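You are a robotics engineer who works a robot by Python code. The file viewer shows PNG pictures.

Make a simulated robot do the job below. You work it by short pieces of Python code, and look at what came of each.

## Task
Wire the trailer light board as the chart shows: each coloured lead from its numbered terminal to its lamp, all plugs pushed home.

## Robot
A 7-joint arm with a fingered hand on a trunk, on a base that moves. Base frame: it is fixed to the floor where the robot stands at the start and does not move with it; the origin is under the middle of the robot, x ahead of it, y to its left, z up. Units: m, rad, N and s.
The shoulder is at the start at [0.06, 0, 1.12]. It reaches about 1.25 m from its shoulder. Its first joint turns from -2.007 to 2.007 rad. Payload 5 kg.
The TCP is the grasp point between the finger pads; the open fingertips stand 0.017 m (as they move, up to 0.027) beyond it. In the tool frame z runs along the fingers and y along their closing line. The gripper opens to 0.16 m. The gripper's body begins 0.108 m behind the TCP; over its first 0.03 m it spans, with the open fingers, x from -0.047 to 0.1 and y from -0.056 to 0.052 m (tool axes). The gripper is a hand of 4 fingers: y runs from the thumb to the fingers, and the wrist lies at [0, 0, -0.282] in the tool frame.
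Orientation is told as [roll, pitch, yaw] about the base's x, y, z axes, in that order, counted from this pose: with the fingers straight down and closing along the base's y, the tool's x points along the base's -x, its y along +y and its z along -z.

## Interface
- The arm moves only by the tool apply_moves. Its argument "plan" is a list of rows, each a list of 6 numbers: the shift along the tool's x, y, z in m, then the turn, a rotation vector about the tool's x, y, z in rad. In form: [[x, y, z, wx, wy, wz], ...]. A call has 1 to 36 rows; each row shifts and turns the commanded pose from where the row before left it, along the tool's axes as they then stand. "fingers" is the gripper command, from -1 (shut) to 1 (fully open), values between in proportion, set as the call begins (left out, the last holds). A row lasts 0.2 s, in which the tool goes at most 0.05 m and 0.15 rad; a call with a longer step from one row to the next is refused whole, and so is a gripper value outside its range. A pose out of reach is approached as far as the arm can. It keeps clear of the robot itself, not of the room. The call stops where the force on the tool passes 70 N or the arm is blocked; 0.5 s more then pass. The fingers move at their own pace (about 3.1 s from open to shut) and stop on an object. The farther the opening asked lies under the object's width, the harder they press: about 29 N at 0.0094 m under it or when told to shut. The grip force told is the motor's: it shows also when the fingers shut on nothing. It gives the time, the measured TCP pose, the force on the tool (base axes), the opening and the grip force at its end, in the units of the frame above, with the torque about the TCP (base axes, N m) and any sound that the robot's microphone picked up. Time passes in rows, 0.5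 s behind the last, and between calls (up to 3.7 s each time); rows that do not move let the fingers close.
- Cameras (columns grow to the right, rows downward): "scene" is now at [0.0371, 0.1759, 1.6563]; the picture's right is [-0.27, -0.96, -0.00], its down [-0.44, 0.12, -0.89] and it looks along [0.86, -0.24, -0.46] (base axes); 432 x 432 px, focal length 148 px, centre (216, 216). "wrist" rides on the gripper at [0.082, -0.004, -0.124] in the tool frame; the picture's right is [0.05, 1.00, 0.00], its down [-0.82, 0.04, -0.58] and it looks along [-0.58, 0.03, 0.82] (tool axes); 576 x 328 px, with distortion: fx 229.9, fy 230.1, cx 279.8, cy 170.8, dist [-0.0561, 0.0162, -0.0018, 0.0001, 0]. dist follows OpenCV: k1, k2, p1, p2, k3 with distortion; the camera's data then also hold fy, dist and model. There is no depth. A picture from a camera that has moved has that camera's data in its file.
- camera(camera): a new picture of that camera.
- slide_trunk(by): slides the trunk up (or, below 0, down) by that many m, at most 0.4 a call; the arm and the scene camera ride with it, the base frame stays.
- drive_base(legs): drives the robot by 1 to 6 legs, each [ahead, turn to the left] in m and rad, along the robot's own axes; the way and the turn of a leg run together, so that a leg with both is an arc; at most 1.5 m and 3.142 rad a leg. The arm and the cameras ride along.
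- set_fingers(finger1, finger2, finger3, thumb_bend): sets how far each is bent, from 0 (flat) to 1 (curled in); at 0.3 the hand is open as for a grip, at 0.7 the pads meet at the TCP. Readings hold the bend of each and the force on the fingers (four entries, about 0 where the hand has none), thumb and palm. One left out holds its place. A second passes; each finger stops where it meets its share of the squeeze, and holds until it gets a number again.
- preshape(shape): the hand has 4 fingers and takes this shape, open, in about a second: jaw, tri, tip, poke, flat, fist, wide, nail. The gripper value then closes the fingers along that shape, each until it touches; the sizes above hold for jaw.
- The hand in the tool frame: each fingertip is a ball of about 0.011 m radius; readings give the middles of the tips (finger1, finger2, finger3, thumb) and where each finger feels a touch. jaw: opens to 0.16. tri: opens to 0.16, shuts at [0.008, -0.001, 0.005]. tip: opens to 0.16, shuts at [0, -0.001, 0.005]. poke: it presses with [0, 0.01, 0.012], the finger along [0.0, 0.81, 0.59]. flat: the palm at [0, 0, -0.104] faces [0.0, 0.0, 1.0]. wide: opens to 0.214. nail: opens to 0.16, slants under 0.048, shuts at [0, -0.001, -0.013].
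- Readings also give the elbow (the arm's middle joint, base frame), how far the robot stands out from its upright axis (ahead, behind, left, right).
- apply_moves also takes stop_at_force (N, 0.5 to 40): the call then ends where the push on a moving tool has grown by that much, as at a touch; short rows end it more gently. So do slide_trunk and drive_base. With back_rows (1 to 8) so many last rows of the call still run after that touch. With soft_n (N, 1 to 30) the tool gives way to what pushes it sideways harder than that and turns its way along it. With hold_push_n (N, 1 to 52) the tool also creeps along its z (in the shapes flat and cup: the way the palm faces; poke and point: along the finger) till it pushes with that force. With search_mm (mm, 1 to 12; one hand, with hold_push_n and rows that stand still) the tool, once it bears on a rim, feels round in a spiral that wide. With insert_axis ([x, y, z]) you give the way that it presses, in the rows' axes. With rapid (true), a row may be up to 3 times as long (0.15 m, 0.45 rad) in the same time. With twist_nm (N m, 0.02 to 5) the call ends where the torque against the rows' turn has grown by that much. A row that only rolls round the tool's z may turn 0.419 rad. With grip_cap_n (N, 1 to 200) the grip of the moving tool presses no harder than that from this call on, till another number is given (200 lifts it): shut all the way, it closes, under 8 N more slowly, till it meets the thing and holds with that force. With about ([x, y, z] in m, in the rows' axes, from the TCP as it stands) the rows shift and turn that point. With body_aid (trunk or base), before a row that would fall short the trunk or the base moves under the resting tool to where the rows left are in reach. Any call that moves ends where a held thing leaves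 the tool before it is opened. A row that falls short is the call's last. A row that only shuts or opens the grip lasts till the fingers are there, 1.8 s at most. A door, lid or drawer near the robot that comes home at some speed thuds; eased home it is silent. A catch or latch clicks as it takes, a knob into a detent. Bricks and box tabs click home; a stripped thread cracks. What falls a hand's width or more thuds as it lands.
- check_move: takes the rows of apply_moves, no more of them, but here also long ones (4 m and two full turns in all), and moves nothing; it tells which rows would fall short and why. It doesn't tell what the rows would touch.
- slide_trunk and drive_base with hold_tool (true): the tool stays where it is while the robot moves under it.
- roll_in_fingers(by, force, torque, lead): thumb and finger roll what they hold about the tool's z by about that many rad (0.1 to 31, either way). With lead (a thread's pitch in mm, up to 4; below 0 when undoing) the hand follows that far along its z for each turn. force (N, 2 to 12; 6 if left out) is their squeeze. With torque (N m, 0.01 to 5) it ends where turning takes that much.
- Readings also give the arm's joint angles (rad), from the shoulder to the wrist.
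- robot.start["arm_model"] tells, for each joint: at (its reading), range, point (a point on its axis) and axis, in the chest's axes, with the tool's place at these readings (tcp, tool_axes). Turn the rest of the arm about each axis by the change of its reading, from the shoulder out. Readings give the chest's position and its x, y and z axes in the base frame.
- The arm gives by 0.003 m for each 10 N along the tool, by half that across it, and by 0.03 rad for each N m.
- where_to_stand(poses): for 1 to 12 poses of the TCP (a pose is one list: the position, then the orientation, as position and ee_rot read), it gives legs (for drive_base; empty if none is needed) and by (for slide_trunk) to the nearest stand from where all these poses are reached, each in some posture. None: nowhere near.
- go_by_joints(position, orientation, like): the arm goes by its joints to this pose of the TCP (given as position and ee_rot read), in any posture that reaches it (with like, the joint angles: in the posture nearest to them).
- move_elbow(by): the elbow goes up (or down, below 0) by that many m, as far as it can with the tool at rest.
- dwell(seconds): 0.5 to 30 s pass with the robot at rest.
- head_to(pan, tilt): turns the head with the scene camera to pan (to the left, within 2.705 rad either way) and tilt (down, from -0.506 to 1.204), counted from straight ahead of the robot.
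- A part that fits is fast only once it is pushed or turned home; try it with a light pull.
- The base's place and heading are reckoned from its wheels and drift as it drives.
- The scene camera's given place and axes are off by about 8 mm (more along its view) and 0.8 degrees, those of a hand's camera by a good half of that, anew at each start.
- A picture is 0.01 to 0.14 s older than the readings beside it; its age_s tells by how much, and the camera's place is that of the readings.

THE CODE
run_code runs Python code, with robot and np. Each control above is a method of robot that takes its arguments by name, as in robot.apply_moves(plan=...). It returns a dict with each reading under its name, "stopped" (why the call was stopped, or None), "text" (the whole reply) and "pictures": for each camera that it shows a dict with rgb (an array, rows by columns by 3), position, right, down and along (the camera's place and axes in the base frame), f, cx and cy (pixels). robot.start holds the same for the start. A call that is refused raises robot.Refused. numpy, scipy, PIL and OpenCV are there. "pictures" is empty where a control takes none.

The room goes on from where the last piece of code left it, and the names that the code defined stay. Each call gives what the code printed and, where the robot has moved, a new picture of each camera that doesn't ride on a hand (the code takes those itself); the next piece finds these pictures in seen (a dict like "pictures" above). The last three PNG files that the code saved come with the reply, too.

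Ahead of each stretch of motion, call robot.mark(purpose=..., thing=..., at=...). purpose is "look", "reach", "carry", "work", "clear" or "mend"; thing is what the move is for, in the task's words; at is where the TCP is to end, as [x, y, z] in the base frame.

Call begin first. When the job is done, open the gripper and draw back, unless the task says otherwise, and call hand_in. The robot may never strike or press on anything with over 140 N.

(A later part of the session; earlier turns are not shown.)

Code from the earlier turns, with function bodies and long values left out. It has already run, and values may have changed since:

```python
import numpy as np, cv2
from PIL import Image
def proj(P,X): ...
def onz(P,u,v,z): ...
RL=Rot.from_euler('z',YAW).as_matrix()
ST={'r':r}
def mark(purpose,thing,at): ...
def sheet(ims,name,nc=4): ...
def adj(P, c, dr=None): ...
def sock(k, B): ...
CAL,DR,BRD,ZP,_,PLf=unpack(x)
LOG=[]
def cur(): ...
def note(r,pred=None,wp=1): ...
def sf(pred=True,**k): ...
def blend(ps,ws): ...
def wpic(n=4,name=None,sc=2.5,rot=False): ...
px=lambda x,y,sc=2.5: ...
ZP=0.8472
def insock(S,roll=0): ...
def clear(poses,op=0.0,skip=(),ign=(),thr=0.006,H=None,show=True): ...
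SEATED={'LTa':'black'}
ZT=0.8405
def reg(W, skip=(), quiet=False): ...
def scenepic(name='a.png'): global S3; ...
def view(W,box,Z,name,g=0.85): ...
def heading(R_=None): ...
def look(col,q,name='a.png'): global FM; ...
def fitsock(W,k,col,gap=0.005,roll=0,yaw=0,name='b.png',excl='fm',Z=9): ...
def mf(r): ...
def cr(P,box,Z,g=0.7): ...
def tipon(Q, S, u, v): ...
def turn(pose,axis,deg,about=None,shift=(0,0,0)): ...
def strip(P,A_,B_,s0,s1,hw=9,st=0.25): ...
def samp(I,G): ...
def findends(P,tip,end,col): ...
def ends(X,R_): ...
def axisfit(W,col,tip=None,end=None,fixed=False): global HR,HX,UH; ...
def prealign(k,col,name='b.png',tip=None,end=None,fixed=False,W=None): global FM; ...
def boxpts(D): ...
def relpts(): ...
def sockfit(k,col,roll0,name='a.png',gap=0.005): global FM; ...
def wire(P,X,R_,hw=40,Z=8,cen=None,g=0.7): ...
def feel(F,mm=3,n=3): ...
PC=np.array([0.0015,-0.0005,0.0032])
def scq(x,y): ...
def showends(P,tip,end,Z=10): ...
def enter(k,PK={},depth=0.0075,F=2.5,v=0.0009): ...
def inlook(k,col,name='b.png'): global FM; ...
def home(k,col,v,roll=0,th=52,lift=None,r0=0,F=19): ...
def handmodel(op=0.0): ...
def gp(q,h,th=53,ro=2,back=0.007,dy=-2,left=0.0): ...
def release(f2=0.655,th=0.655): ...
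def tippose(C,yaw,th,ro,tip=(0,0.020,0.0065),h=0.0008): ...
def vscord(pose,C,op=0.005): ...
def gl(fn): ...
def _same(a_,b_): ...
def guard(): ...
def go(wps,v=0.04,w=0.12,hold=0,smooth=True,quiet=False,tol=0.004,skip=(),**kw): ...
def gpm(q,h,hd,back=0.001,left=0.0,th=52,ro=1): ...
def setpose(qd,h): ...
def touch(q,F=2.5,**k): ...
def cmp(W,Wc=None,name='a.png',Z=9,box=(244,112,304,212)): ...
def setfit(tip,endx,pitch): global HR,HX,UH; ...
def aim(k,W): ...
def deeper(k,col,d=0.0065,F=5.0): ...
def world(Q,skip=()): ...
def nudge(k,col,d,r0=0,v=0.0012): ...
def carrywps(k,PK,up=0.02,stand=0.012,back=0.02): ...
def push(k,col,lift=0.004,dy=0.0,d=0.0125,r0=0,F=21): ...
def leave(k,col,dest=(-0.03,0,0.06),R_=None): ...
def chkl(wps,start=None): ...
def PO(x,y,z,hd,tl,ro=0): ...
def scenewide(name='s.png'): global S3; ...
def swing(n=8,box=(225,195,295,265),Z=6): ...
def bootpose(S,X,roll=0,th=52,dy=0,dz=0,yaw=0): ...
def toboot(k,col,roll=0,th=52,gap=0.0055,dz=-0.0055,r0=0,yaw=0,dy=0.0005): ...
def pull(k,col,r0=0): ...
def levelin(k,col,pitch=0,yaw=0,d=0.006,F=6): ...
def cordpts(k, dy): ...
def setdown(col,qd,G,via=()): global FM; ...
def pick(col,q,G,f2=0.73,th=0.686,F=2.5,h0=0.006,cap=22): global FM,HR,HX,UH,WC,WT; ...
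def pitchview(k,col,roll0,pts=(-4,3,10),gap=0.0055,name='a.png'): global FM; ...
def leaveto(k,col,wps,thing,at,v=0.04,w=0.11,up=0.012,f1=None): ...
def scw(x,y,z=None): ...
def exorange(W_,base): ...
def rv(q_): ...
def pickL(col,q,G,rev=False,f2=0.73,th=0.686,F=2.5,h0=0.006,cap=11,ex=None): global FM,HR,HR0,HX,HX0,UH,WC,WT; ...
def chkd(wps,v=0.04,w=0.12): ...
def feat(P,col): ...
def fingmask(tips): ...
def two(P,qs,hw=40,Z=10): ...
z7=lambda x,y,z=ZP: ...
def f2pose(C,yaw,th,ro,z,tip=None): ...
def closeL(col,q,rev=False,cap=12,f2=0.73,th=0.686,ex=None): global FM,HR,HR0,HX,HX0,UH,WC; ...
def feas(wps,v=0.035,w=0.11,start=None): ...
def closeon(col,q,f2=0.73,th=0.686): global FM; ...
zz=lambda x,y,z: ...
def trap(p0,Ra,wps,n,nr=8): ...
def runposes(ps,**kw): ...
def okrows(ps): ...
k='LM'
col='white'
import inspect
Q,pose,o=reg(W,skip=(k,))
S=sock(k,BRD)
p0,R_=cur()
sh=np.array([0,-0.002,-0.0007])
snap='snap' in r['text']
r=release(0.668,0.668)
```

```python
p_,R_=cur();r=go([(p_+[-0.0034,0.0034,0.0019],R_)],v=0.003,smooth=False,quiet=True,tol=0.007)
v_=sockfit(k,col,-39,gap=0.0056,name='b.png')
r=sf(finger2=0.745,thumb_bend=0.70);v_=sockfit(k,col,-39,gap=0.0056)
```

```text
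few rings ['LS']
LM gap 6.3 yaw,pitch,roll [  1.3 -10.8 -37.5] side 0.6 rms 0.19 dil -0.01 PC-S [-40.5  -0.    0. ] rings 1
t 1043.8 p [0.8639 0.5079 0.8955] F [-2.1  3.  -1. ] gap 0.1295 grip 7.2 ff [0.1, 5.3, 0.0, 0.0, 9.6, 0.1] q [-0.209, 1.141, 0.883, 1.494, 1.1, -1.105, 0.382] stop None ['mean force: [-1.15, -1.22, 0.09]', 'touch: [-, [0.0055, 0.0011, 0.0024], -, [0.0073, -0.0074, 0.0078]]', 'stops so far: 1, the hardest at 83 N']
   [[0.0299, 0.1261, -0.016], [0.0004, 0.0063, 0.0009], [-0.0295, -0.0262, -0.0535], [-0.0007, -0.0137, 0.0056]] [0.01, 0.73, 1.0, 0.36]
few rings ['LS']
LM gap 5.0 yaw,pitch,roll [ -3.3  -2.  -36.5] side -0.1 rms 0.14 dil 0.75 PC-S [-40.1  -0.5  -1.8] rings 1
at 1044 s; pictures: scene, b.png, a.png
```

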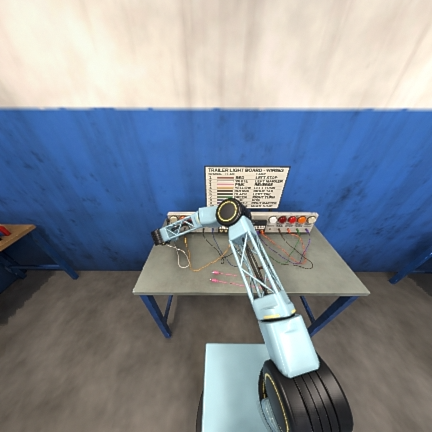

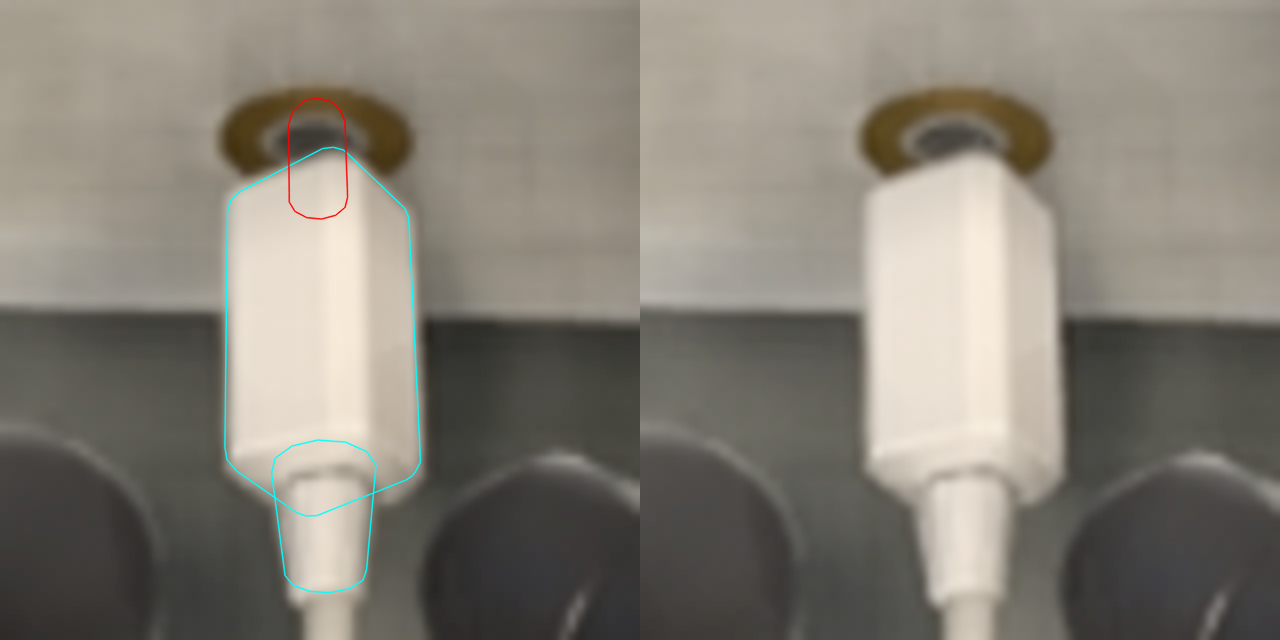

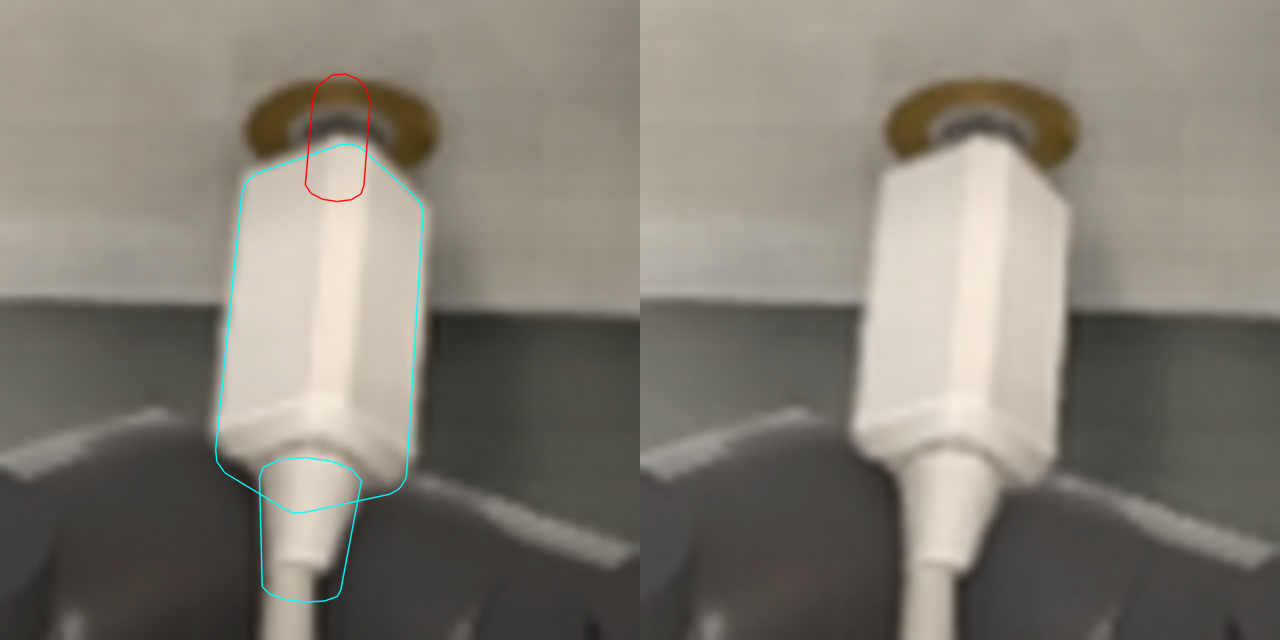

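```python
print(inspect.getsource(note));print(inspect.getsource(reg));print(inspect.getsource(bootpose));print(ST.keys())
W=wpic(6);Q,pose,o=reg(W,skip=());print(proj(Q,sock('LM',BRD)),o)
Image.fromarray(W['rgb']).resize((1728,984),Image.BICUBIC).save('a.png')
```

```text
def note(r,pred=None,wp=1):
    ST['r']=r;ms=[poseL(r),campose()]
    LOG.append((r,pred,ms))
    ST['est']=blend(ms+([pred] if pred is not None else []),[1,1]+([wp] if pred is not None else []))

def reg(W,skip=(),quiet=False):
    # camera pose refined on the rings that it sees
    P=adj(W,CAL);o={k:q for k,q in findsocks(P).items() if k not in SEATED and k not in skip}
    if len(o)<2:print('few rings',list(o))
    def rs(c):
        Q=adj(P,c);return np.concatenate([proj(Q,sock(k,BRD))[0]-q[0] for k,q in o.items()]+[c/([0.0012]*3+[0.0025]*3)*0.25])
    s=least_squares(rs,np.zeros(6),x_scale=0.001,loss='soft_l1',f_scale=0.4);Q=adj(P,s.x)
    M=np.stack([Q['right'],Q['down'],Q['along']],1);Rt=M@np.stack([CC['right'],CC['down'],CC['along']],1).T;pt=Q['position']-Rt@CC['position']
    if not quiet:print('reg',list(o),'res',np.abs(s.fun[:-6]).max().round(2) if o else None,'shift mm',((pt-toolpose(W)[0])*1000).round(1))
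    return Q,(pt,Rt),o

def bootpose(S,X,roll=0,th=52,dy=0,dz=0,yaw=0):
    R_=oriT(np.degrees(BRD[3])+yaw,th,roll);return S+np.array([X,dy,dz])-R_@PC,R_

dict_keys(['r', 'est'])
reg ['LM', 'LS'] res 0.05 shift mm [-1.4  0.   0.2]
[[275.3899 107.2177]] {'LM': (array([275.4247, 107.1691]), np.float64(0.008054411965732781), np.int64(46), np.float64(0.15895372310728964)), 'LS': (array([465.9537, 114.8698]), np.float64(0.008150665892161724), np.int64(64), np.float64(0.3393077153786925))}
at 1044 s; pictures: a.png
```

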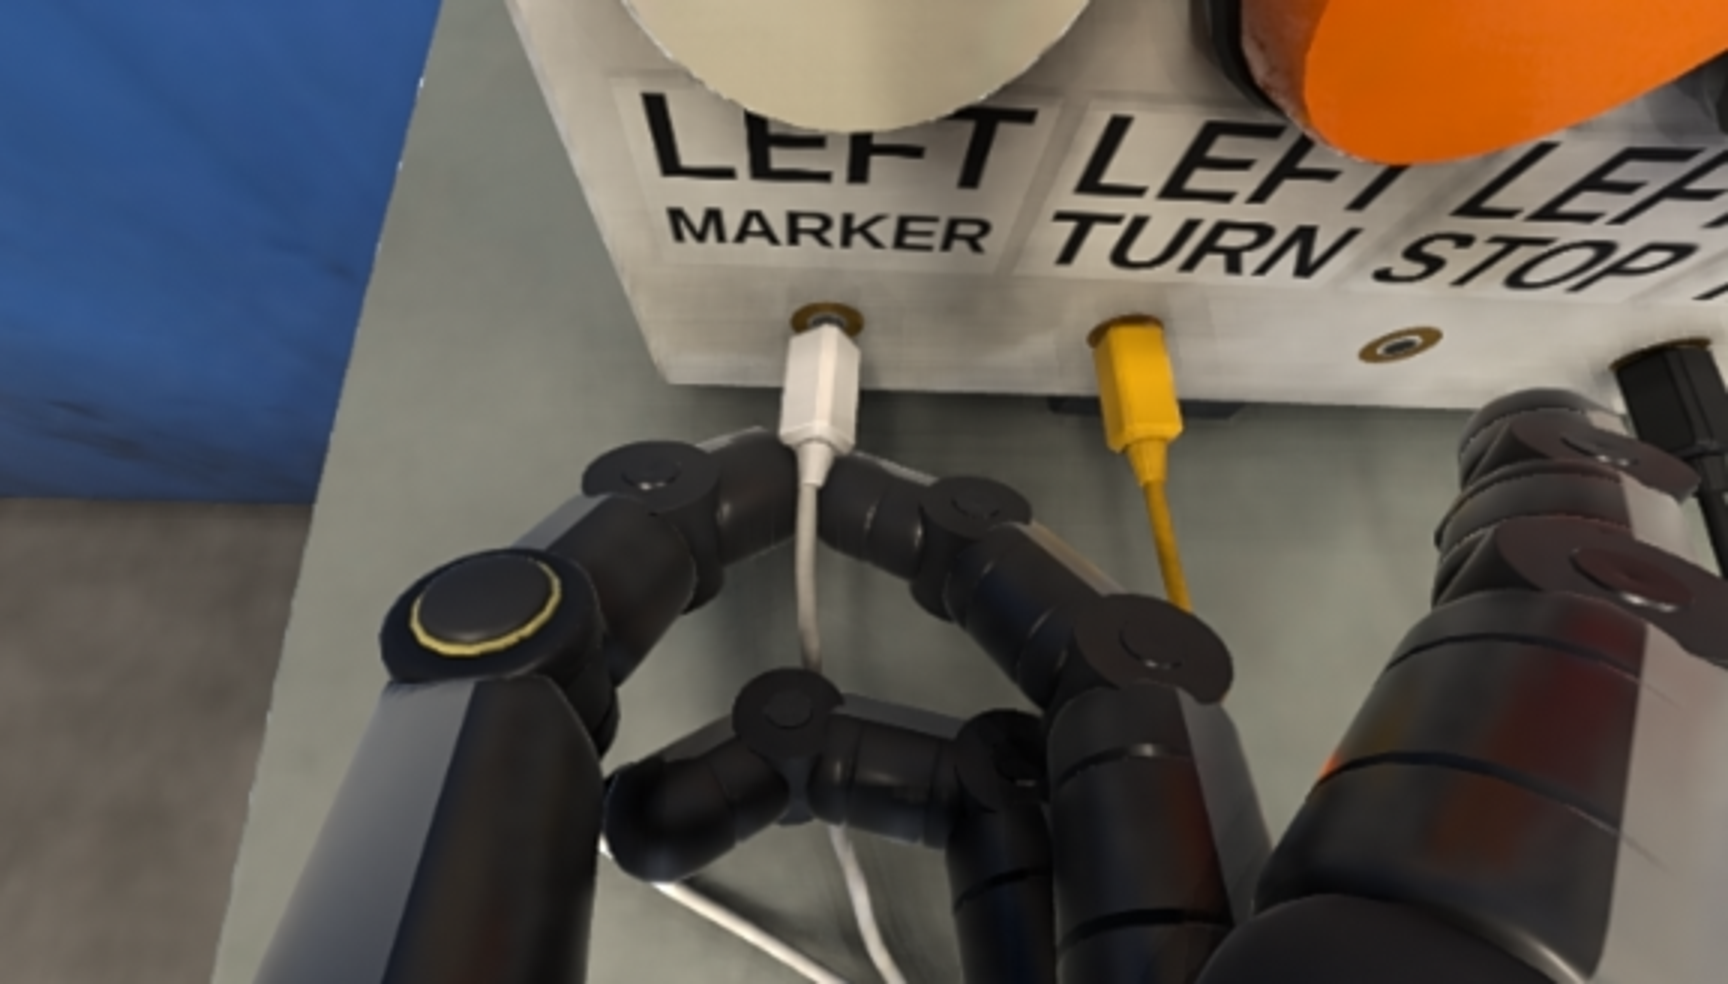

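```python
SK=['LM','LTu','LS','LTa','FOG']+[str(i) for i in range(1,11)]+['REV','RTa','RS','RTu','RM']
def show(i):
    r_,pr,ms=LOG[i];po=blend(ms+([pr] if pr is not None else []),[1,1]+([1] if pr is not None else []));pc=po[0]+po[1]@PC
    kk=min(SK,key=lambda s:np.linalg.norm(sock(s,BRD)-pc));tt=r_['fingertips']
    print(i,kk,r_['t'],((pc-sock(kk,BRD))*1000).round(1),(np.array(r_['force'])@RL).round(1),r_['finger forces'][1],r_['finger forces'][4],tt[1],tt[3],[l for l in r_['text'].split('\n') if l.startswith(('touch','heard'))])
for i,(r_,pr,ms) in enumerate(LOG):
    if 'snap' in r_['text']:
        show(i-1);show(i);print()
for i in range(len(LOG)-9,len(LOG)):show(i)
```

```text
43 LTa 146.0 [-27.3   1.6   1.1] [-0.2  2.   0.1] 13.1 15.8 [-0.0002, 0.0176, 0.0034] [0.0002, -0.0135, 0.0027] ['touch: [-, [-0.0008, 0.0103, 0.0023], -, [0.0011, -0.0038, 0.0049]]']
44 LTa 148.7 [-17.6   2.6   1.8] [-12.3   1.5   0.7] 15.5 16.8 [0.0003, 0.0167, 0.0025] [0.0004, -0.0142, 0.0031] ['touch: [-, [0.0, 0.0099, 0.0006], -, [0.0, -0.0044, 0.0047]]', 'heard: snap']

109 10 290.8 [-39.4   0.4  -0.2] [-7.8  2.6 -0.8] 2.6 6.8 [0.0003, 0.0152, 0.0064] [0.0005, -0.0141, 0.0057] ['touch: [-, [0.0044, 0.0081, 0.0094], -, [0.0013, -0.0055, 0.0108]]']
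110 10 292.4 [-31.9   1.   -1.9] [-11.6   0.2   0.1] 7.3 6.2 [-0.0007, 0.0152, 0.0047] [-0.0003, -0.015, 0.0031] ['touch: [-, [0.0038, 0.0078, 0.0071], -, [0.0027, -0.0061, 0.0083]]', 'heard: snap']

133 RS 330.1 [-40.1   0.6  -4.6] [-3.1  1.4  0.2] 9.2 10.3 [-0.0003, 0.0101, 0.0037] [-0.0006, -0.0146, 0.0051] ['touch: [-, [0.0036, 0.0054, 0.0067], -, [0.0041, -0.0064, 0.0102]]']
134 RS 332.4 [-35.4   0.2  -4.8] [-19.6   2.7   0.1] 14.8 15.0 [-0.0002, 0.0105, 0.0032] [-0.0006, -0.0128, 0.0055] ['touch: [-, [0.0048, 0.0073, 0.0092], -, [0.0055, -0.0059, 0.0102]]', 'heard: snap']

195 9 464.9 [-38.1  -0.6  -5.1] [-22.2   1.1  -2. ] 13.9 16.9 [0.0, 0.0083, 0.0025] [0.0002, -0.0153, 0.0054] ['touch: [-, [0.0045, 0.0039, 0.0087], -, [0.0034, -0.0094, 0.0101]]']
196 9 465.6 [-35.7  -0.9  -2.3] [-17.4  -1.3  -1.6] 12.1 14.0 [-0.0005, 0.01, 0.0033] [0.0002, -0.0153, 0.0054] ['touch: [-, [0.0054, 0.0042, 0.009], -, [0.0031, -0.0089, 0.0102]]', 'heard: snap']

212 RM 495.1 [-39.6   0.3  -6.1] [-0.9  2.6  0. ] 6.6 8.4 [-0.0001, 0.0128, 0.0048] [-0.0002, -0.0126, 0.0048] ['touch: [-, [0.0033, 0.0067, 0.0041], -, [0.0041, -0.0058, 0.0103]]']
213 RM 497.6 [-34.1  -0.6  -2.6] [-17.    4.9  -2.5] 9.8 17.0 [0.0002, 0.0131, 0.0047] [-0.0005, -0.0143, 0.0057] ['touch: [-, [0.0029, 0.0062, 0.0058], -, [0.0034, -0.0064, 0.0095]]', 'heard: snap']

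242 FOG 571.3 [-41.7   0.9  -5.4] [-2.4  3.1 -0.1] 6.6 9.5 [-0.0008, 0.0137, 0.0055] [0.0003, -0.0108, 0.0029] ['touch: [-, [0.0026, 0.0058, 0.0038], -, [0.0046, -0.0038, 0.0091]]']
243 FOG 573.9 [-33.9   4.6  -2.1] [-16.7   3.9  -0.7] 11.0 16.5 [-0.0002, 0.0148, 0.0042] [0.0005, -0.0096, 0.0025] ['touch: [-, [0.0024, 0.0079, 0.005], -, [0.0044, -0.0036, 0.0097]]', 'heard: snap']

258 8 597.4 [-40.1   1.7  -6.5] [-1.5 -0.  -0.1] 8.0 8.5 [0.0001, 0.0125, 0.0039] [0.0004, -0.0129, 0.004] ['touch: [-, [0.0033, 0.0065, 0.0061], -, [0.0035, -0.005, 0.0091]]']
259 8 600.1 [-34.4   2.3  -3. ] [-18.9   0.4  -1.7] 13.3 15.9 [0.0002, 0.0125, 0.0026] [0.0004, -0.0129, 0.004] ['touch: [-, [0.0039, 0.0072, 0.0053], -, [0.0029, -0.006, 0.0086]]', 'heard: snap']

291 7 675.2 [-40.8   1.3  -2.9] [-2.8  0.8  0.3] 10.8 11.7 [-0.0004, 0.0098, 0.0022] [0.0006, -0.0147, 0.0065] ['touch: [-, [0.004, 0.0055, 0.0093], -, [0.0043, -0.0066, 0.0102]]']
292 7 677.7 [-34.4   0.7  -1.9] [-20.5   1.6   0. ] 14.9 18.9 [-0.0005, 0.0114, 0.0029] [0.0003, -0.0129, 0.0067] ['touch: [-, [0.004, 0.0057, 0.0081], -, [0.0034, -0.0061, 0.0102]]', 'heard: snap']

310 RTu 707.6 [-41.5   0.8  -2.9] [-0.9  0.1 -0.4] 8.6 9.1 [0.0002, 0.0076, 0.0022] [-0.0003, -0.0125, 0.0051] ['touch: [-, [0.0059, 0.0036, 0.0117], -, [0.0043, -0.0078, 0.0088]]']
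311 RTu 709.9 [-35.9  -1.2  -3.1] [-19.   -0.2  -0.1] 13.9 16.9 [0.0002, 0.0064, 0.0021] [-0.0001, -0.0139, 0.0029] ['touch: [-, [0.0044, 0.0032, 0.0096], -, [0.0042, -0.0096, 0.0095]]', 'heard: snap']

351 RTa 800.8 [-41.5   0.8  -5.5] [-2.1 -1.5 -0.4] 11.8 5.9 [0.0002, 0.0089, 0.0013] [0.0001, -0.0104, 0.0038] ['touch: [-, [0.0056, 0.0053, 0.0071], -, [0.0056, -0.0051, 0.0049]]']
352 RTa 803.9 [-36.9  -3.9  -3.6] [-8.  -3.9 -2.7] 13.0 2.2 [0.0002, 0.0035, 0.0012] [0.0, -0.0168, 0.0048] ['touch: [-, [0.0061, 0.0018, 0.0086], -, [0.0061, -0.0111, 0.0065]]', 'heard: snap']

383 6 867.5 [-40.9   1.5  -5.3] [-0.7 -0.2  0.4] 7.8 8.9 [-0.0005, 0.0081, 0.0031] [0.0002, -0.015, 0.0059] ['touch: [-, [0.0051, 0.0048, 0.0111], -, [0.0039, -0.0071, 0.0104]]']
384 6 870.2 [-35.2   2.5  -2.4] [-19.   -1.5  -1. ] 13.3 14.7 [-0.0001, 0.0101, 0.0029] [0.0002, -0.015, 0.0059] ['touch: [-, [0.0047, 0.007, 0.0107], -, [0.0034, -0.0066, 0.011]]', 'heard: snap']

425 LTu 952.1 [-41.2   1.1  -4.5] [-1.9  3.2  0.1] 6.6 9.8 [0.0001, 0.0126, 0.0038] [-0.0001, -0.0118, 0.0037] ['touch: [-, [0.0021, 0.0048, 0.0029], -, [0.0051, -0.0048, 0.0092]]']
426 LTu 954.7 [-34.2   3.6  -3.4] [-18.7   0.9  -3.2] 13.7 15.3 [0.0004, 0.0128, 0.0035] [-0.0006, -0.0109, 0.004] ['touch: [-, [0.0034, 0.0082, 0.0059], -, [0.0039, -0.0037, 0.0096]]', 'heard: snap']

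464 LM 1031.7 [-23.6   0.4  10.2] [ 0.6  1.1 -0.4] 0.0 0.0 [0.0001, 0.0214, 0.0051] [0.0, -0.0204, 0.0044] []
465 LM 1033.1 [-38.5   0.1  -6.1] [ 0.3 -0.6  0.1] 0.0 0.0 [0.0001, 0.0214, 0.0051] [0.0, -0.0204, 0.0044] []
466 LM 1033.8 [-40.    0.1  -5.7] [-0.1  0.3 -0.4] 0.0 0.0 [0.0001, 0.0214, 0.0051] [0.0, -0.0204, 0.0044] []
467 LM 1035.0 [-40.4   0.3  -6. ] [-1.2 -0.4 -0.3] 9.7 8.2 [-0.0003, 0.0047, 0.0013] [-0.0002, -0.0136, 0.0048] ['touch: [-, [0.0056, 0.0035, 0.0043], -, [0.0058, -0.0072, 0.0077]]']
468 LM 1037.6 [-41.3  -1.2  -3.2] [-5.9 -0.6 -1.8] 9.9 7.7 [0.0007, 0.0053, 0.0022] [-0.0002, -0.0136, 0.0048] ['touch: [-, [0.0068, 0.0035, 0.0071], -, [0.006, -0.0073, 0.0069]]']
469 LM 1040.7 [-39.4  -1.8  -3.5] [-5.3  1.4 -2.5] 2.2 6.3 [0.0001, 0.0068, 0.0025] [-0.0005, -0.0111, 0.0028] ['touch: [-, [0.0065, 0.003, 0.0023], -, [0.0072, -0.0039, 0.005]]']
470 LM 1041.9 [-37.7  -3.1  -2.8] [-0.7  0.7  0. ] 0.0 0.1 [-0.0002, 0.0187, 0.006] [0.0002, -0.0254, 0.0045] []
471 LM 1042.5 [-40.8  -0.7  -0.8] [-1.  -0.5 -0.8] 0.0 0.1 [-0.0002, 0.0177, 0.0059] [0.0002, -0.0254, 0.0045] []
472 LM 1043.8 [-40.3   0.1  -0.7] [-2.1  3.  -1. ] 5.3 9.6 [0.0004, 0.0063, 0.0009] [-0.0007, -0.0137, 0.0056] ['touch: [-, [0.0055, 0.0011, 0.0024], -, [0.0073, -0.0074, 0.0078]]']
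at 1044 s; pictures: none, as the robot has not moved
```

```python
r=release(0.66,0.664)
bp=bootpose(S,-0.0415,-28,52,dy=-0.0003,dz=0.0,yaw=0);print(clear([bp],0.004))
r=go([bp],v=0.004,w=0.08,quiet=True,tol=0.007);print((np.array(r['force'])@RL).round(1),r['finger forces'],r['fingertips'])
v_=sockfit(k,col,-37,gap=0.0056)
```

```text
clearance mm {'f1/lamp': (-2.9, 0)}
-0.002882938183532812
[0.3 0.4 0.3] [0.0, 0.1, 0.0, 0.0, 0.1, 0.0] [[0.0299, 0.1261, -0.016], [0.0002, 0.0183, 0.0065], [-0.0295, -0.0262, -0.0535], [-0.0003, -0.0254, 0.0049]]
LM gap 2.4 yaw,pitch,roll [  6.4  13.6 -66.6] side 0.1 rms 0.21 dil -0.68 PC-S [-41.3  -0.5   1.6] rings 3
at 1047 s; pictures: scene, a.png
```

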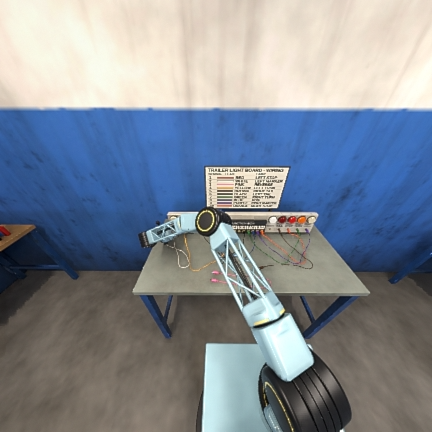

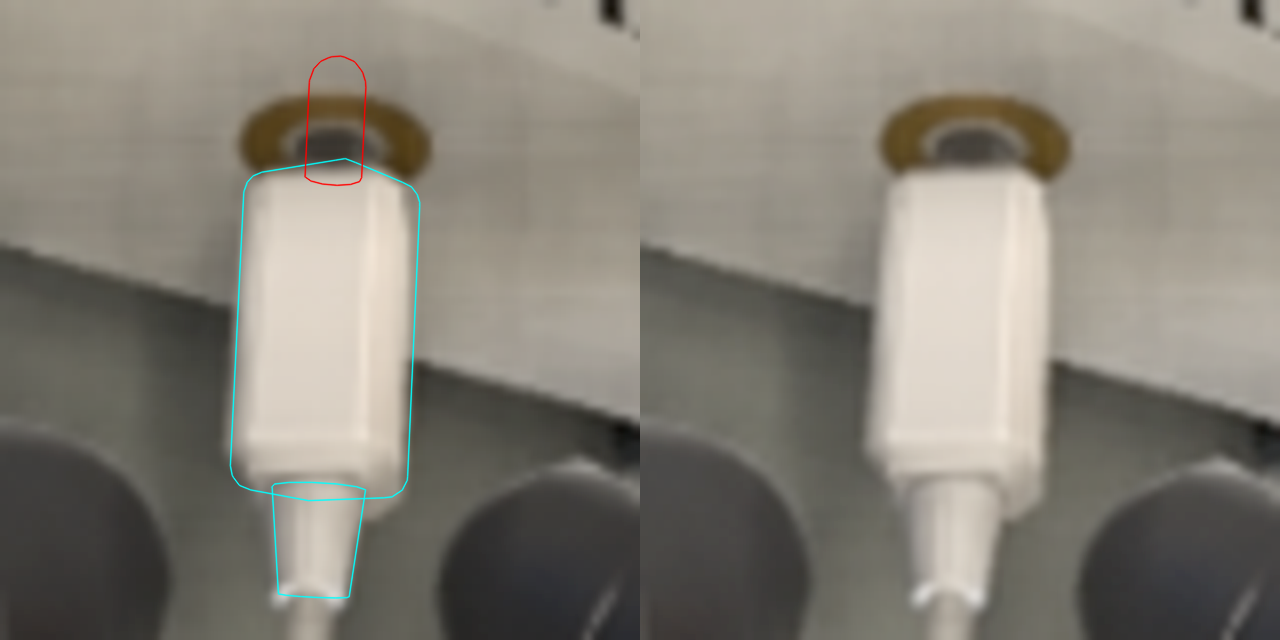

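```python
W=wpic(6);Q,pose,o=reg(W,skip=());ST['est']=pose
print(((pose[0]+pose[1]@PC-S)*1000).round(1))
for ro_ in(-28,-22,-18,-14):
  for yw in(0,-3,-6):
    print(ro_,yw,round(clear([bootpose(S,-0.033,ro_,52,dy=0,dz=0,yaw=yw)],0.02,show=False)*1000,1),end=' | ')
  print()
su=proj(Q,S)[0];x0,y0=int(su[0])-25,int(su[1])-10
im=cr(W,(x0,y0,x0+50,y0+80),12,0.9)
for pit,c_ in((-6,(255,0,0)),(0,(0,255,0)),(6,(0,0,255))):
    for yw in(-2,0,2):
        X,R_=insock(S,0)(np.array([0.0052,np.radians(yw),np.radians(pit),0,0,0]));e=proj(Q,X-R_[:,0]*0.0236)[0]
        cv2.circle(im,tuple(((e-[x0,y0]+.5)*12).round().astype(int).tolist()),3,c_,-1)
print(R_[:,0])
sheet([im],'a.png')
```

```text
reg ['LM', '3'] res 0.17 shift mm [-2.6  0.6  3.4]
[-43.2   0.8   3.9]
-28 0 -11.2 | -28 -3 -6.3 | -28 -6 -1.3 | 
-22 0 -3.5 | -22 -3 0.5 | -22 -6 4.5 | 
-18 0 -0.1 | -18 -3 1.3 | -18 -6 5.0 | 
-14 0 2.4 | -14 -3 3.7 | -14 -6 7.1 | 
[0.9939 0.036  0.1045]
at 1047 s; pictures: a.png
```

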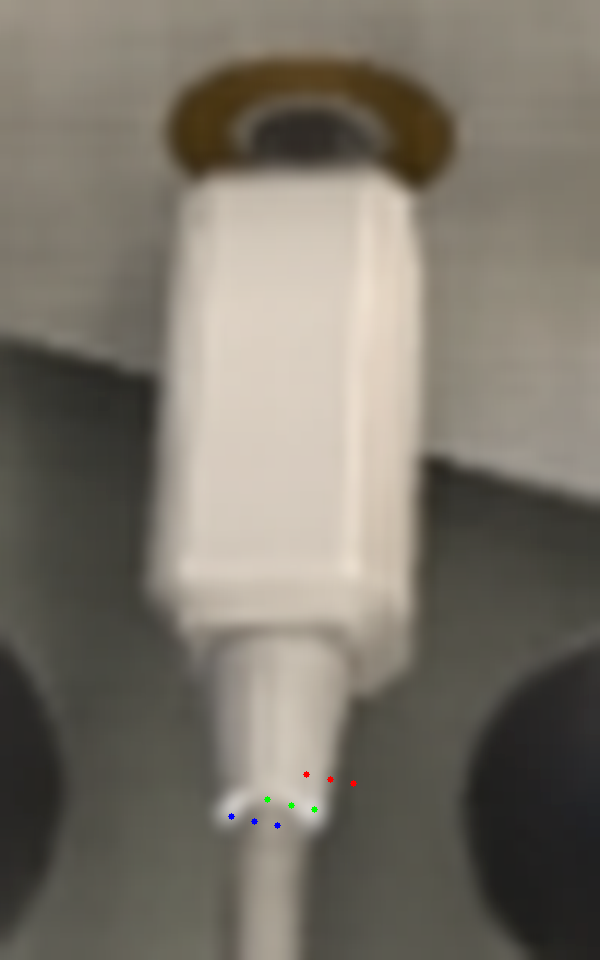

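```python
Q,pose,o=reg(W,skip=('LM',));print(((pose[0]+pose[1]@PC-S)*1000).round(1));ST['est']=pose
bp=bootpose(S,-0.0398,-22,52,dy=0.0008,dz=-0.0008,yaw=-4)
r=go([bp],v=0.002,w=0.05,quiet=True,tol=0.007);print((np.array(r['force'])@RL).round(1),r['finger forces'])
v_=sockfit(k,col,-37,gap=0.0056,name='b.png')
```

```text
few rings ['3']
reg ['3'] res 0.11 shift mm [-3.1 -1.7  1.8]
[-43.6  -1.5   2.3]
[ 0.2 -0.4 -0.4] [0.1, 0.0, 0.0, 0.1, 0.0, 0.0]
few rings ['LS']
LM gap 3.3 yaw,pitch,roll [  3.   13.3 -61.9] side -0.3 rms 0.2 dil -0.44 PC-S [-38.2   1.6  -2.1] rings 1
at 1049 s; pictures: scene, b.png
```

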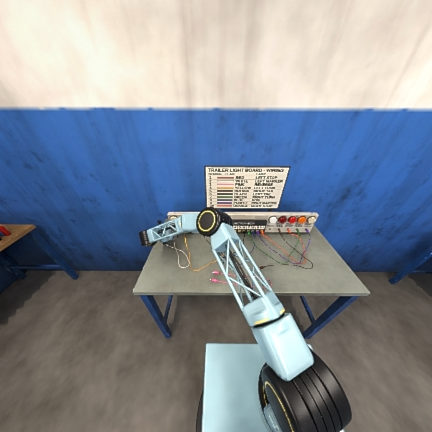

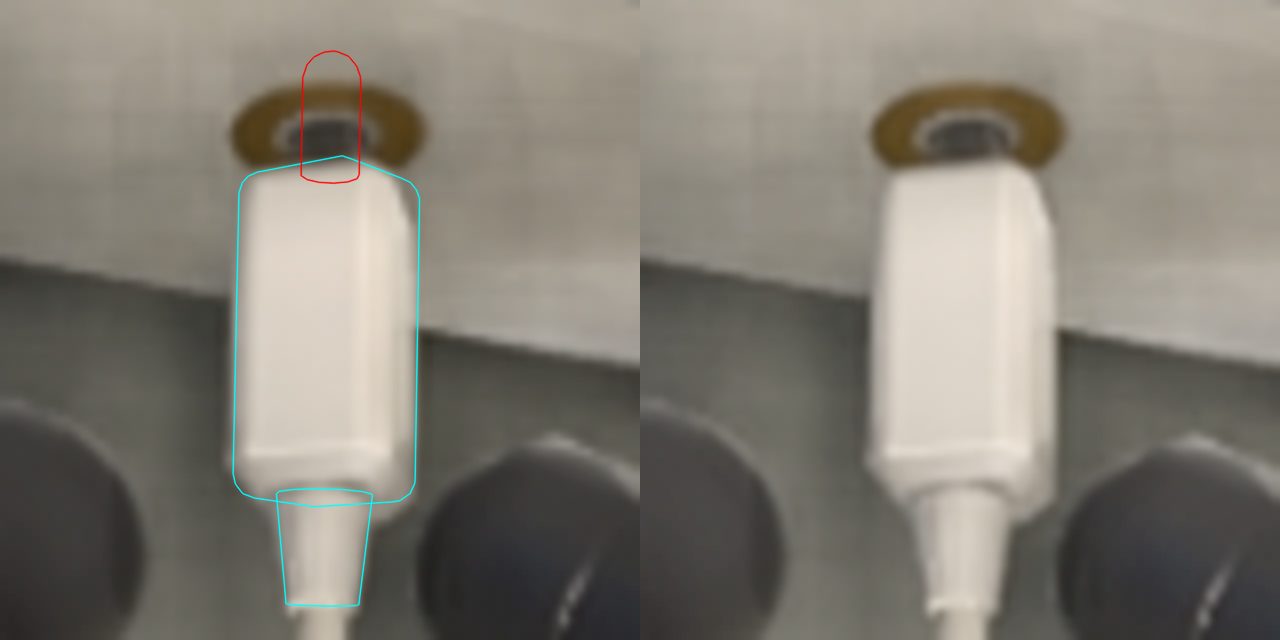

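```python
p_,R_=cur();r=go([(p_+[-0.0013,0.0003,0.0009],R_)],v=0.002,smooth=False,quiet=True,tol=0.007)
r=sf(finger2=0.745,thumb_bend=0.70);v_=sockfit(k,col,-37,gap=0.0056)
```

```text
t 1050.1 p [0.8636 0.5107 0.895 ] F [-1.8  0.8  0.1] gap 0.1287 grip 6.6 ff [0.0, 6.5, 0.0, 0.0, 6.7, 0.0] q [-0.386, 1.189, 0.784, 1.285, 1.258, -1.326, 0.033] stop None ['mean force: [-0.28, -1.27, 0.3]', 'touch: [-, [0.0046, 0.0041, 0.0122], -, [0.0036, -0.0074, 0.0096]]', 'stops so far: 1, the hardest at 83 N']
   [[0.0299, 0.1261, -0.016], [0.0, 0.0093, 0.0019], [-0.0295, -0.0262, -0.0535], [0.0005, -0.0134, 0.0053]] [0.01, 0.72, 1.0, 0.36]
few rings ['LS']
LM gap 5.2 yaw,pitch,roll [ -3.1   8.6 -23.1] side -0.2 rms 0.14 dil 0.68 PC-S [-39.6   1.9  -0.7] rings 1
at 1050 s; pictures: scene, a.png
```

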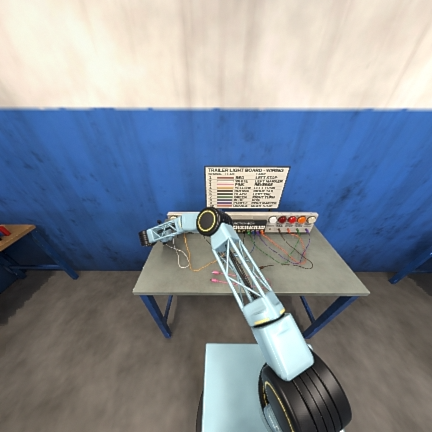

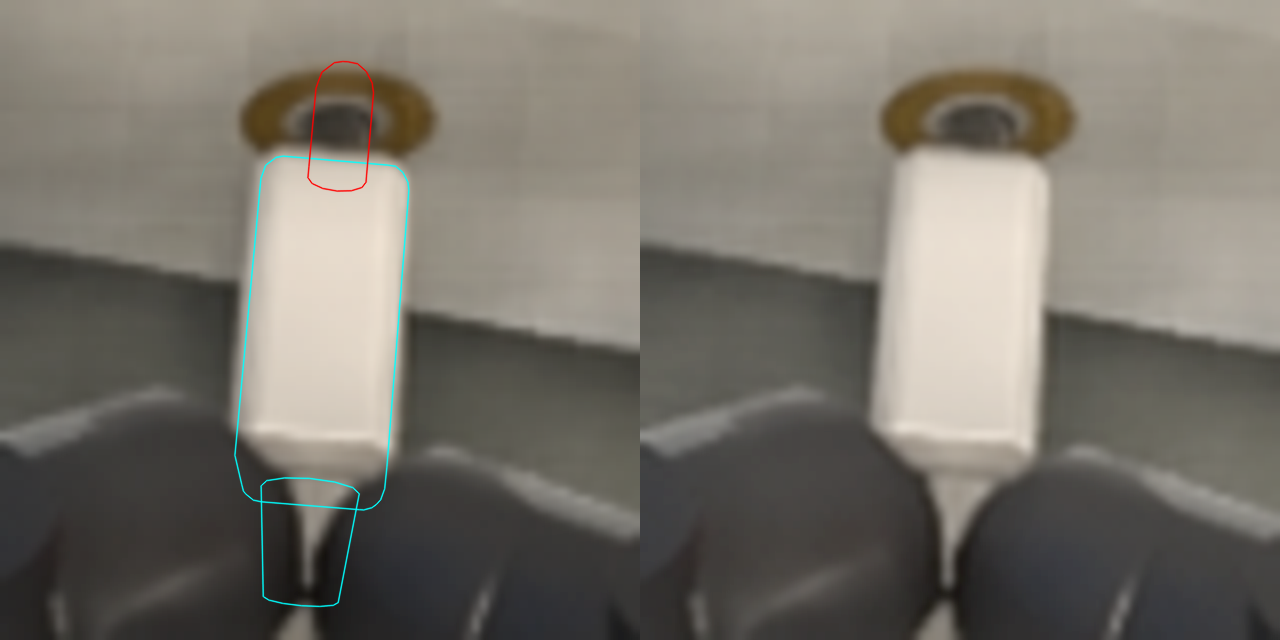

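```python
mark('work','white lead plug in LEFT MARKER socket',cur()[0]+[0.006,0,0.002])
r,v_,snap=push(k,col,lift=0.0022,dy=-0.0016,r0=-23,d=0.0135,F=23)
```

```text
SNAP [-20.1  -2.8  -1.4] [0.0, 16.9, 0.0, 0.0, 11.0, 0.0] False ['touch: [-, [0.0046, 0.0043, 0.0097], -, [0.0035, -0.0085, 0.0091]]', 'heard: snap']
few rings ['LS']
LM gap 2.0 yaw,pitch,roll [ -8.   -3.7 -21.8] side 0.1 rms 0.09 dil 0.01 PC-S [-34.4   2.4   1.4] rings 1
at 1053 s; pictures: scene, a.png
```

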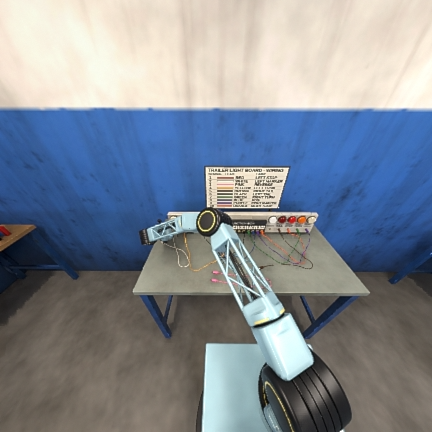

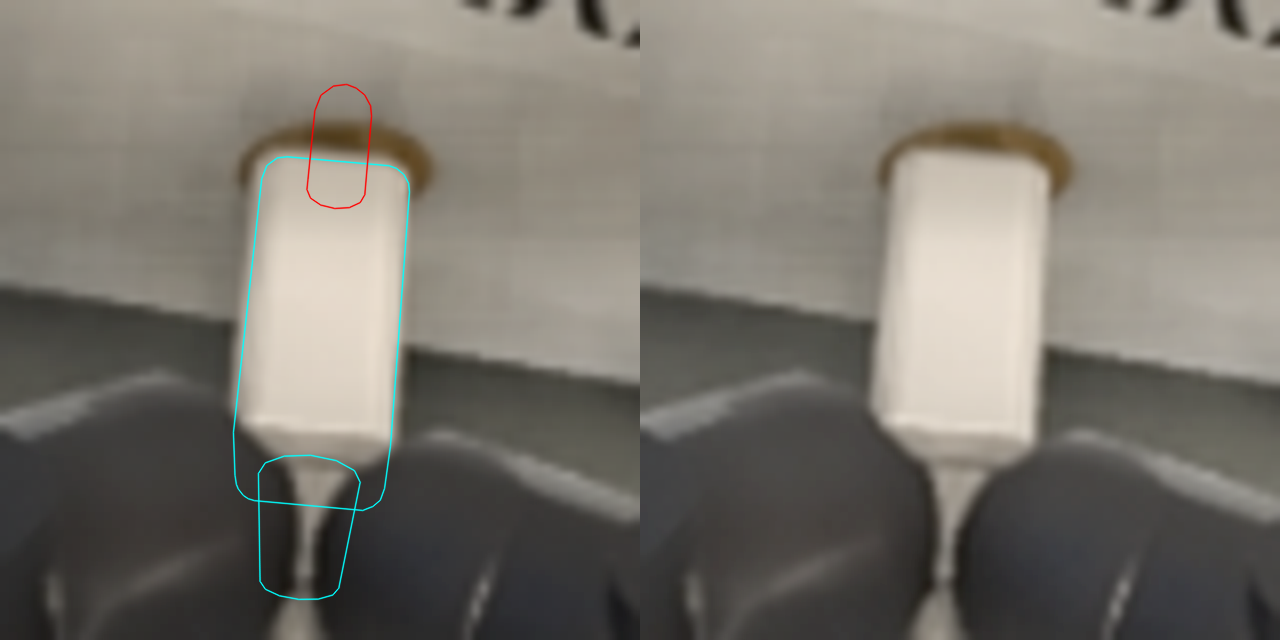

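```python
r,v_=pull(k,col,-22);SEATED['LM']='white'
```

```text
pull [ 2.7 -0.2  0. ] [0.0, 3.5, 0.0, 0.1, 5.1, 0.0] []
few rings ['LS']
LM gap 1.2 yaw,pitch,roll [ -2.3   3.9 -18.3] side -0.6 rms 0.12 dil 0.03 PC-S [-35.7  -0.8   0.5] rings 1
at 1054 s; pictures: scene, a.png
```

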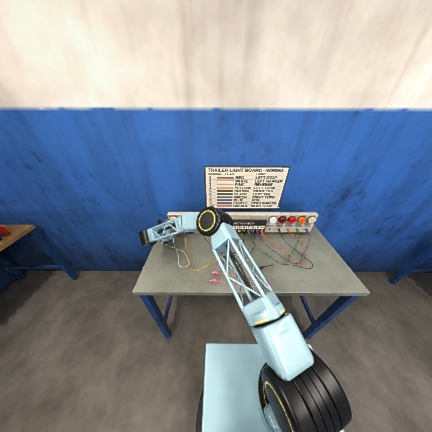

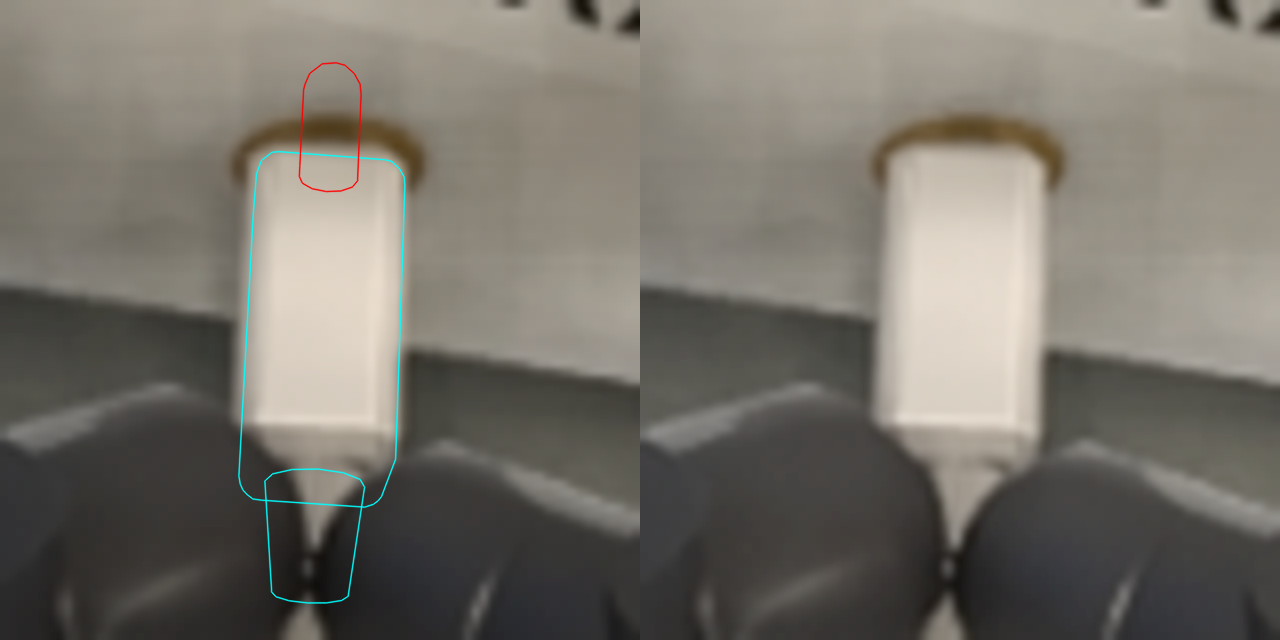

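```python
scenepic('s.png');W=wpic(4);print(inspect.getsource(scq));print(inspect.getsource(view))
Image.fromarray(W['rgb']).resize((1440,820),Image.BICUBIC).save('a.png')
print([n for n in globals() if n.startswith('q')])
```

```text
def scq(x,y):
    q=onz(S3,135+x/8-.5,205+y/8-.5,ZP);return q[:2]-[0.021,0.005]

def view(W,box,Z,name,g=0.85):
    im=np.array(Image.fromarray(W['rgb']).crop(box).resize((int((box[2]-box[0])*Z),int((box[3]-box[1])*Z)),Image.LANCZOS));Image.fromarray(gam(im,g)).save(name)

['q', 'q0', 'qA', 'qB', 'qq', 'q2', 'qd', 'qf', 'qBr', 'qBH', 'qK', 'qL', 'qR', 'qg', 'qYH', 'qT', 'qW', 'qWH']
at 1054 s; pictures: s.png, a.png
```

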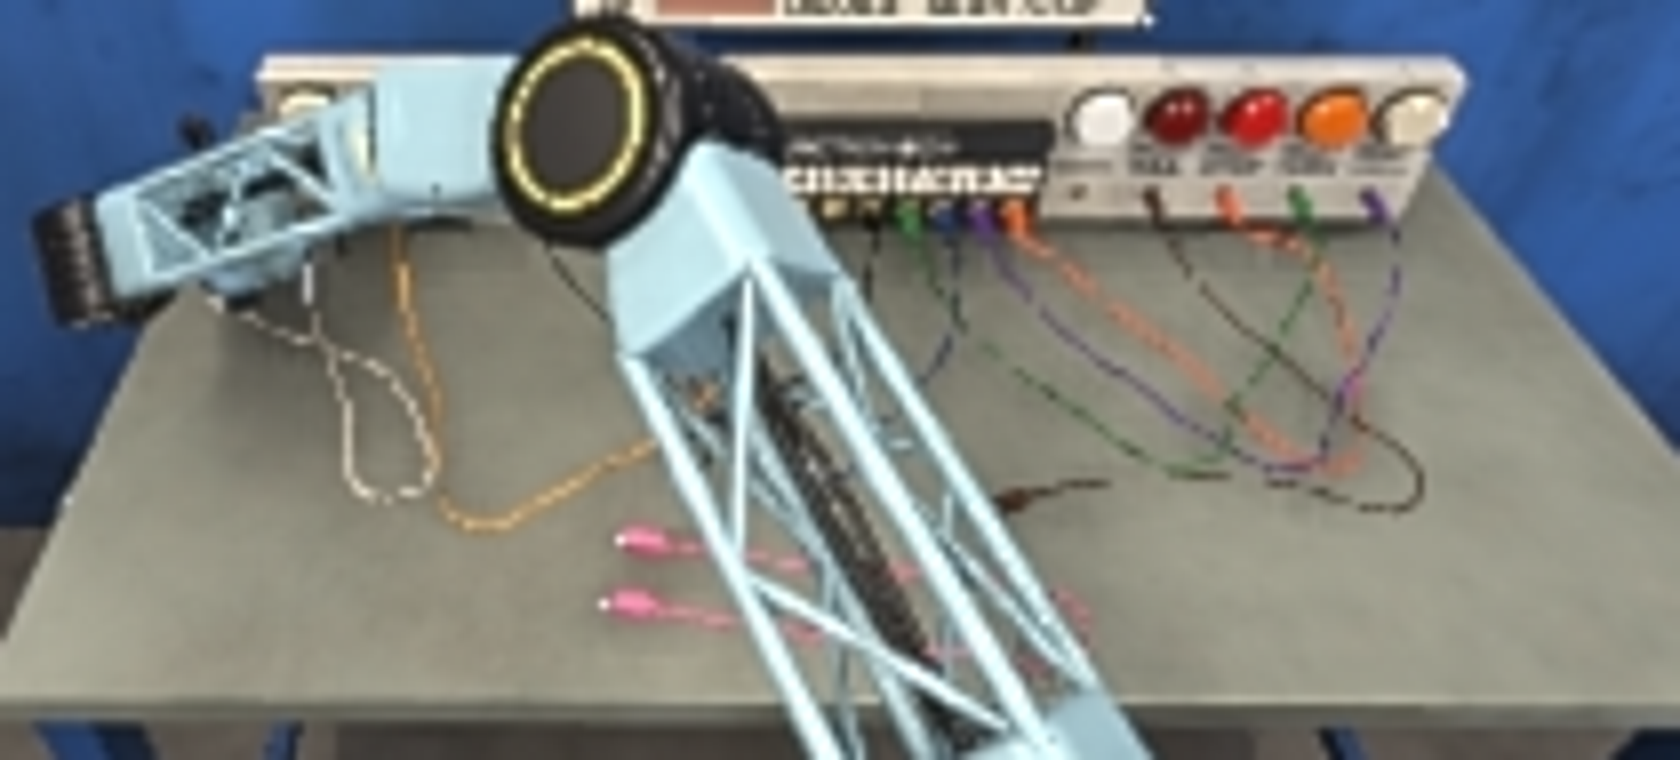

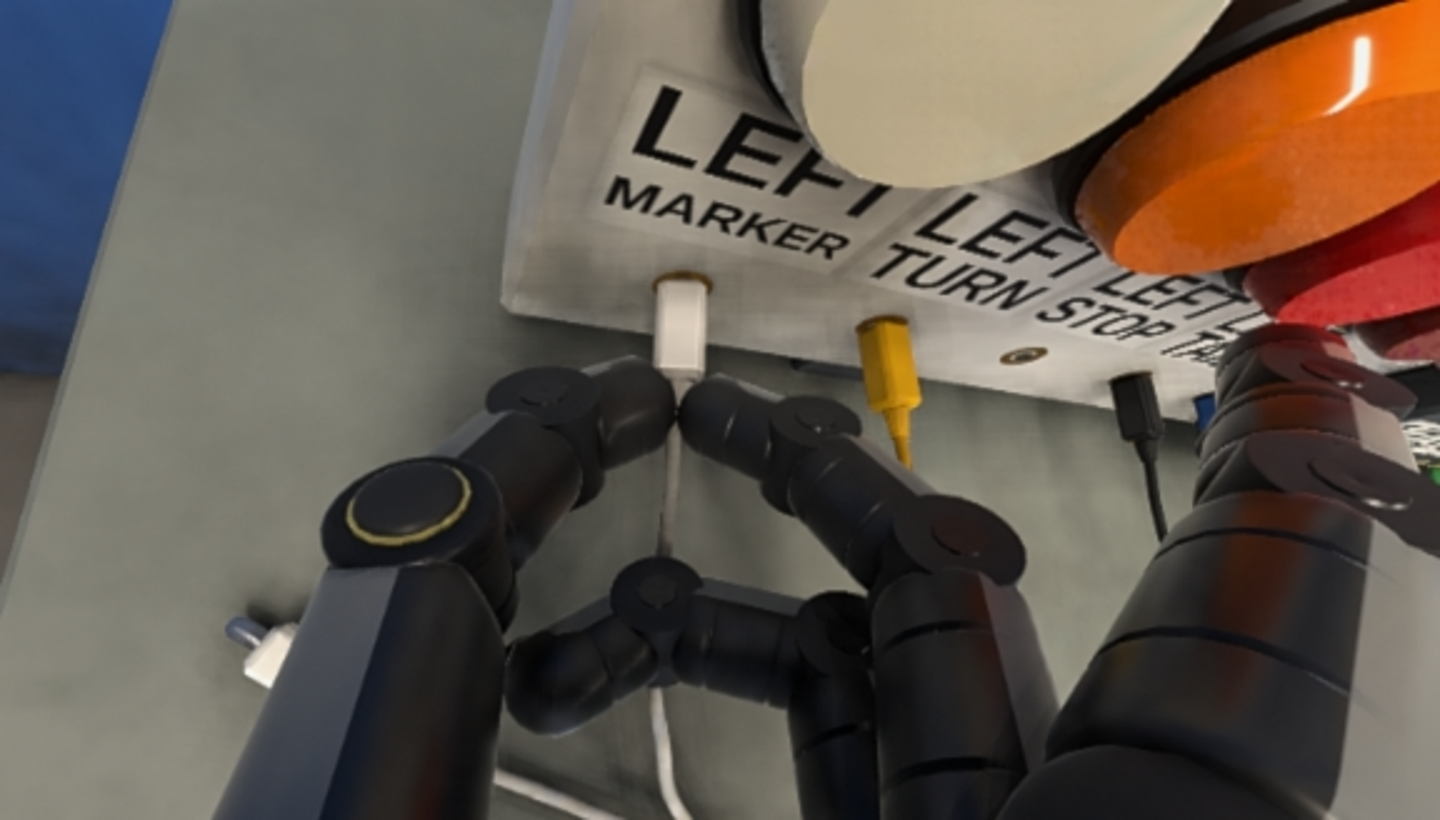

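```python
P=adj(W,CAL)
pts=[onz(P,*px(x_,y_,2.5),z_) for x_,y_,z_ in((230,626,ZP),(275,655,ZP),(500,775,ZT+0.003),(615,818,ZT+0.002))]
print(np.array(pts).round(3))
a=pts[0]-pts[2];hd=np.arctan2(a[1],a[0]);print(np.degrees(hd))
qWH=np.r_[pts[0][:2]-0.0237*np.array([np.cos(hd),np.sin(hd)]),hd];print(qWH)
print([scq(*p).round(3) for p in((210,300),(330,350),(345,470),(385,498),(435,460),(400,385))])
```

```text
[[0.822 0.609 0.847]
 [0.815 0.599 0.847]
 [0.78  0.543 0.844]
 [0.764 0.51  0.842]]
57.57754380903056
[0.809  0.589  1.0049]
[array([0.813, 0.602]), array([0.752, 0.479]), array([0.627, 0.439]), array([0.601, 0.403]), array([0.636, 0.37 ]), array([0.713, 0.41 ])]
at 1054 s; pictures: none, as the robot has not moved
```

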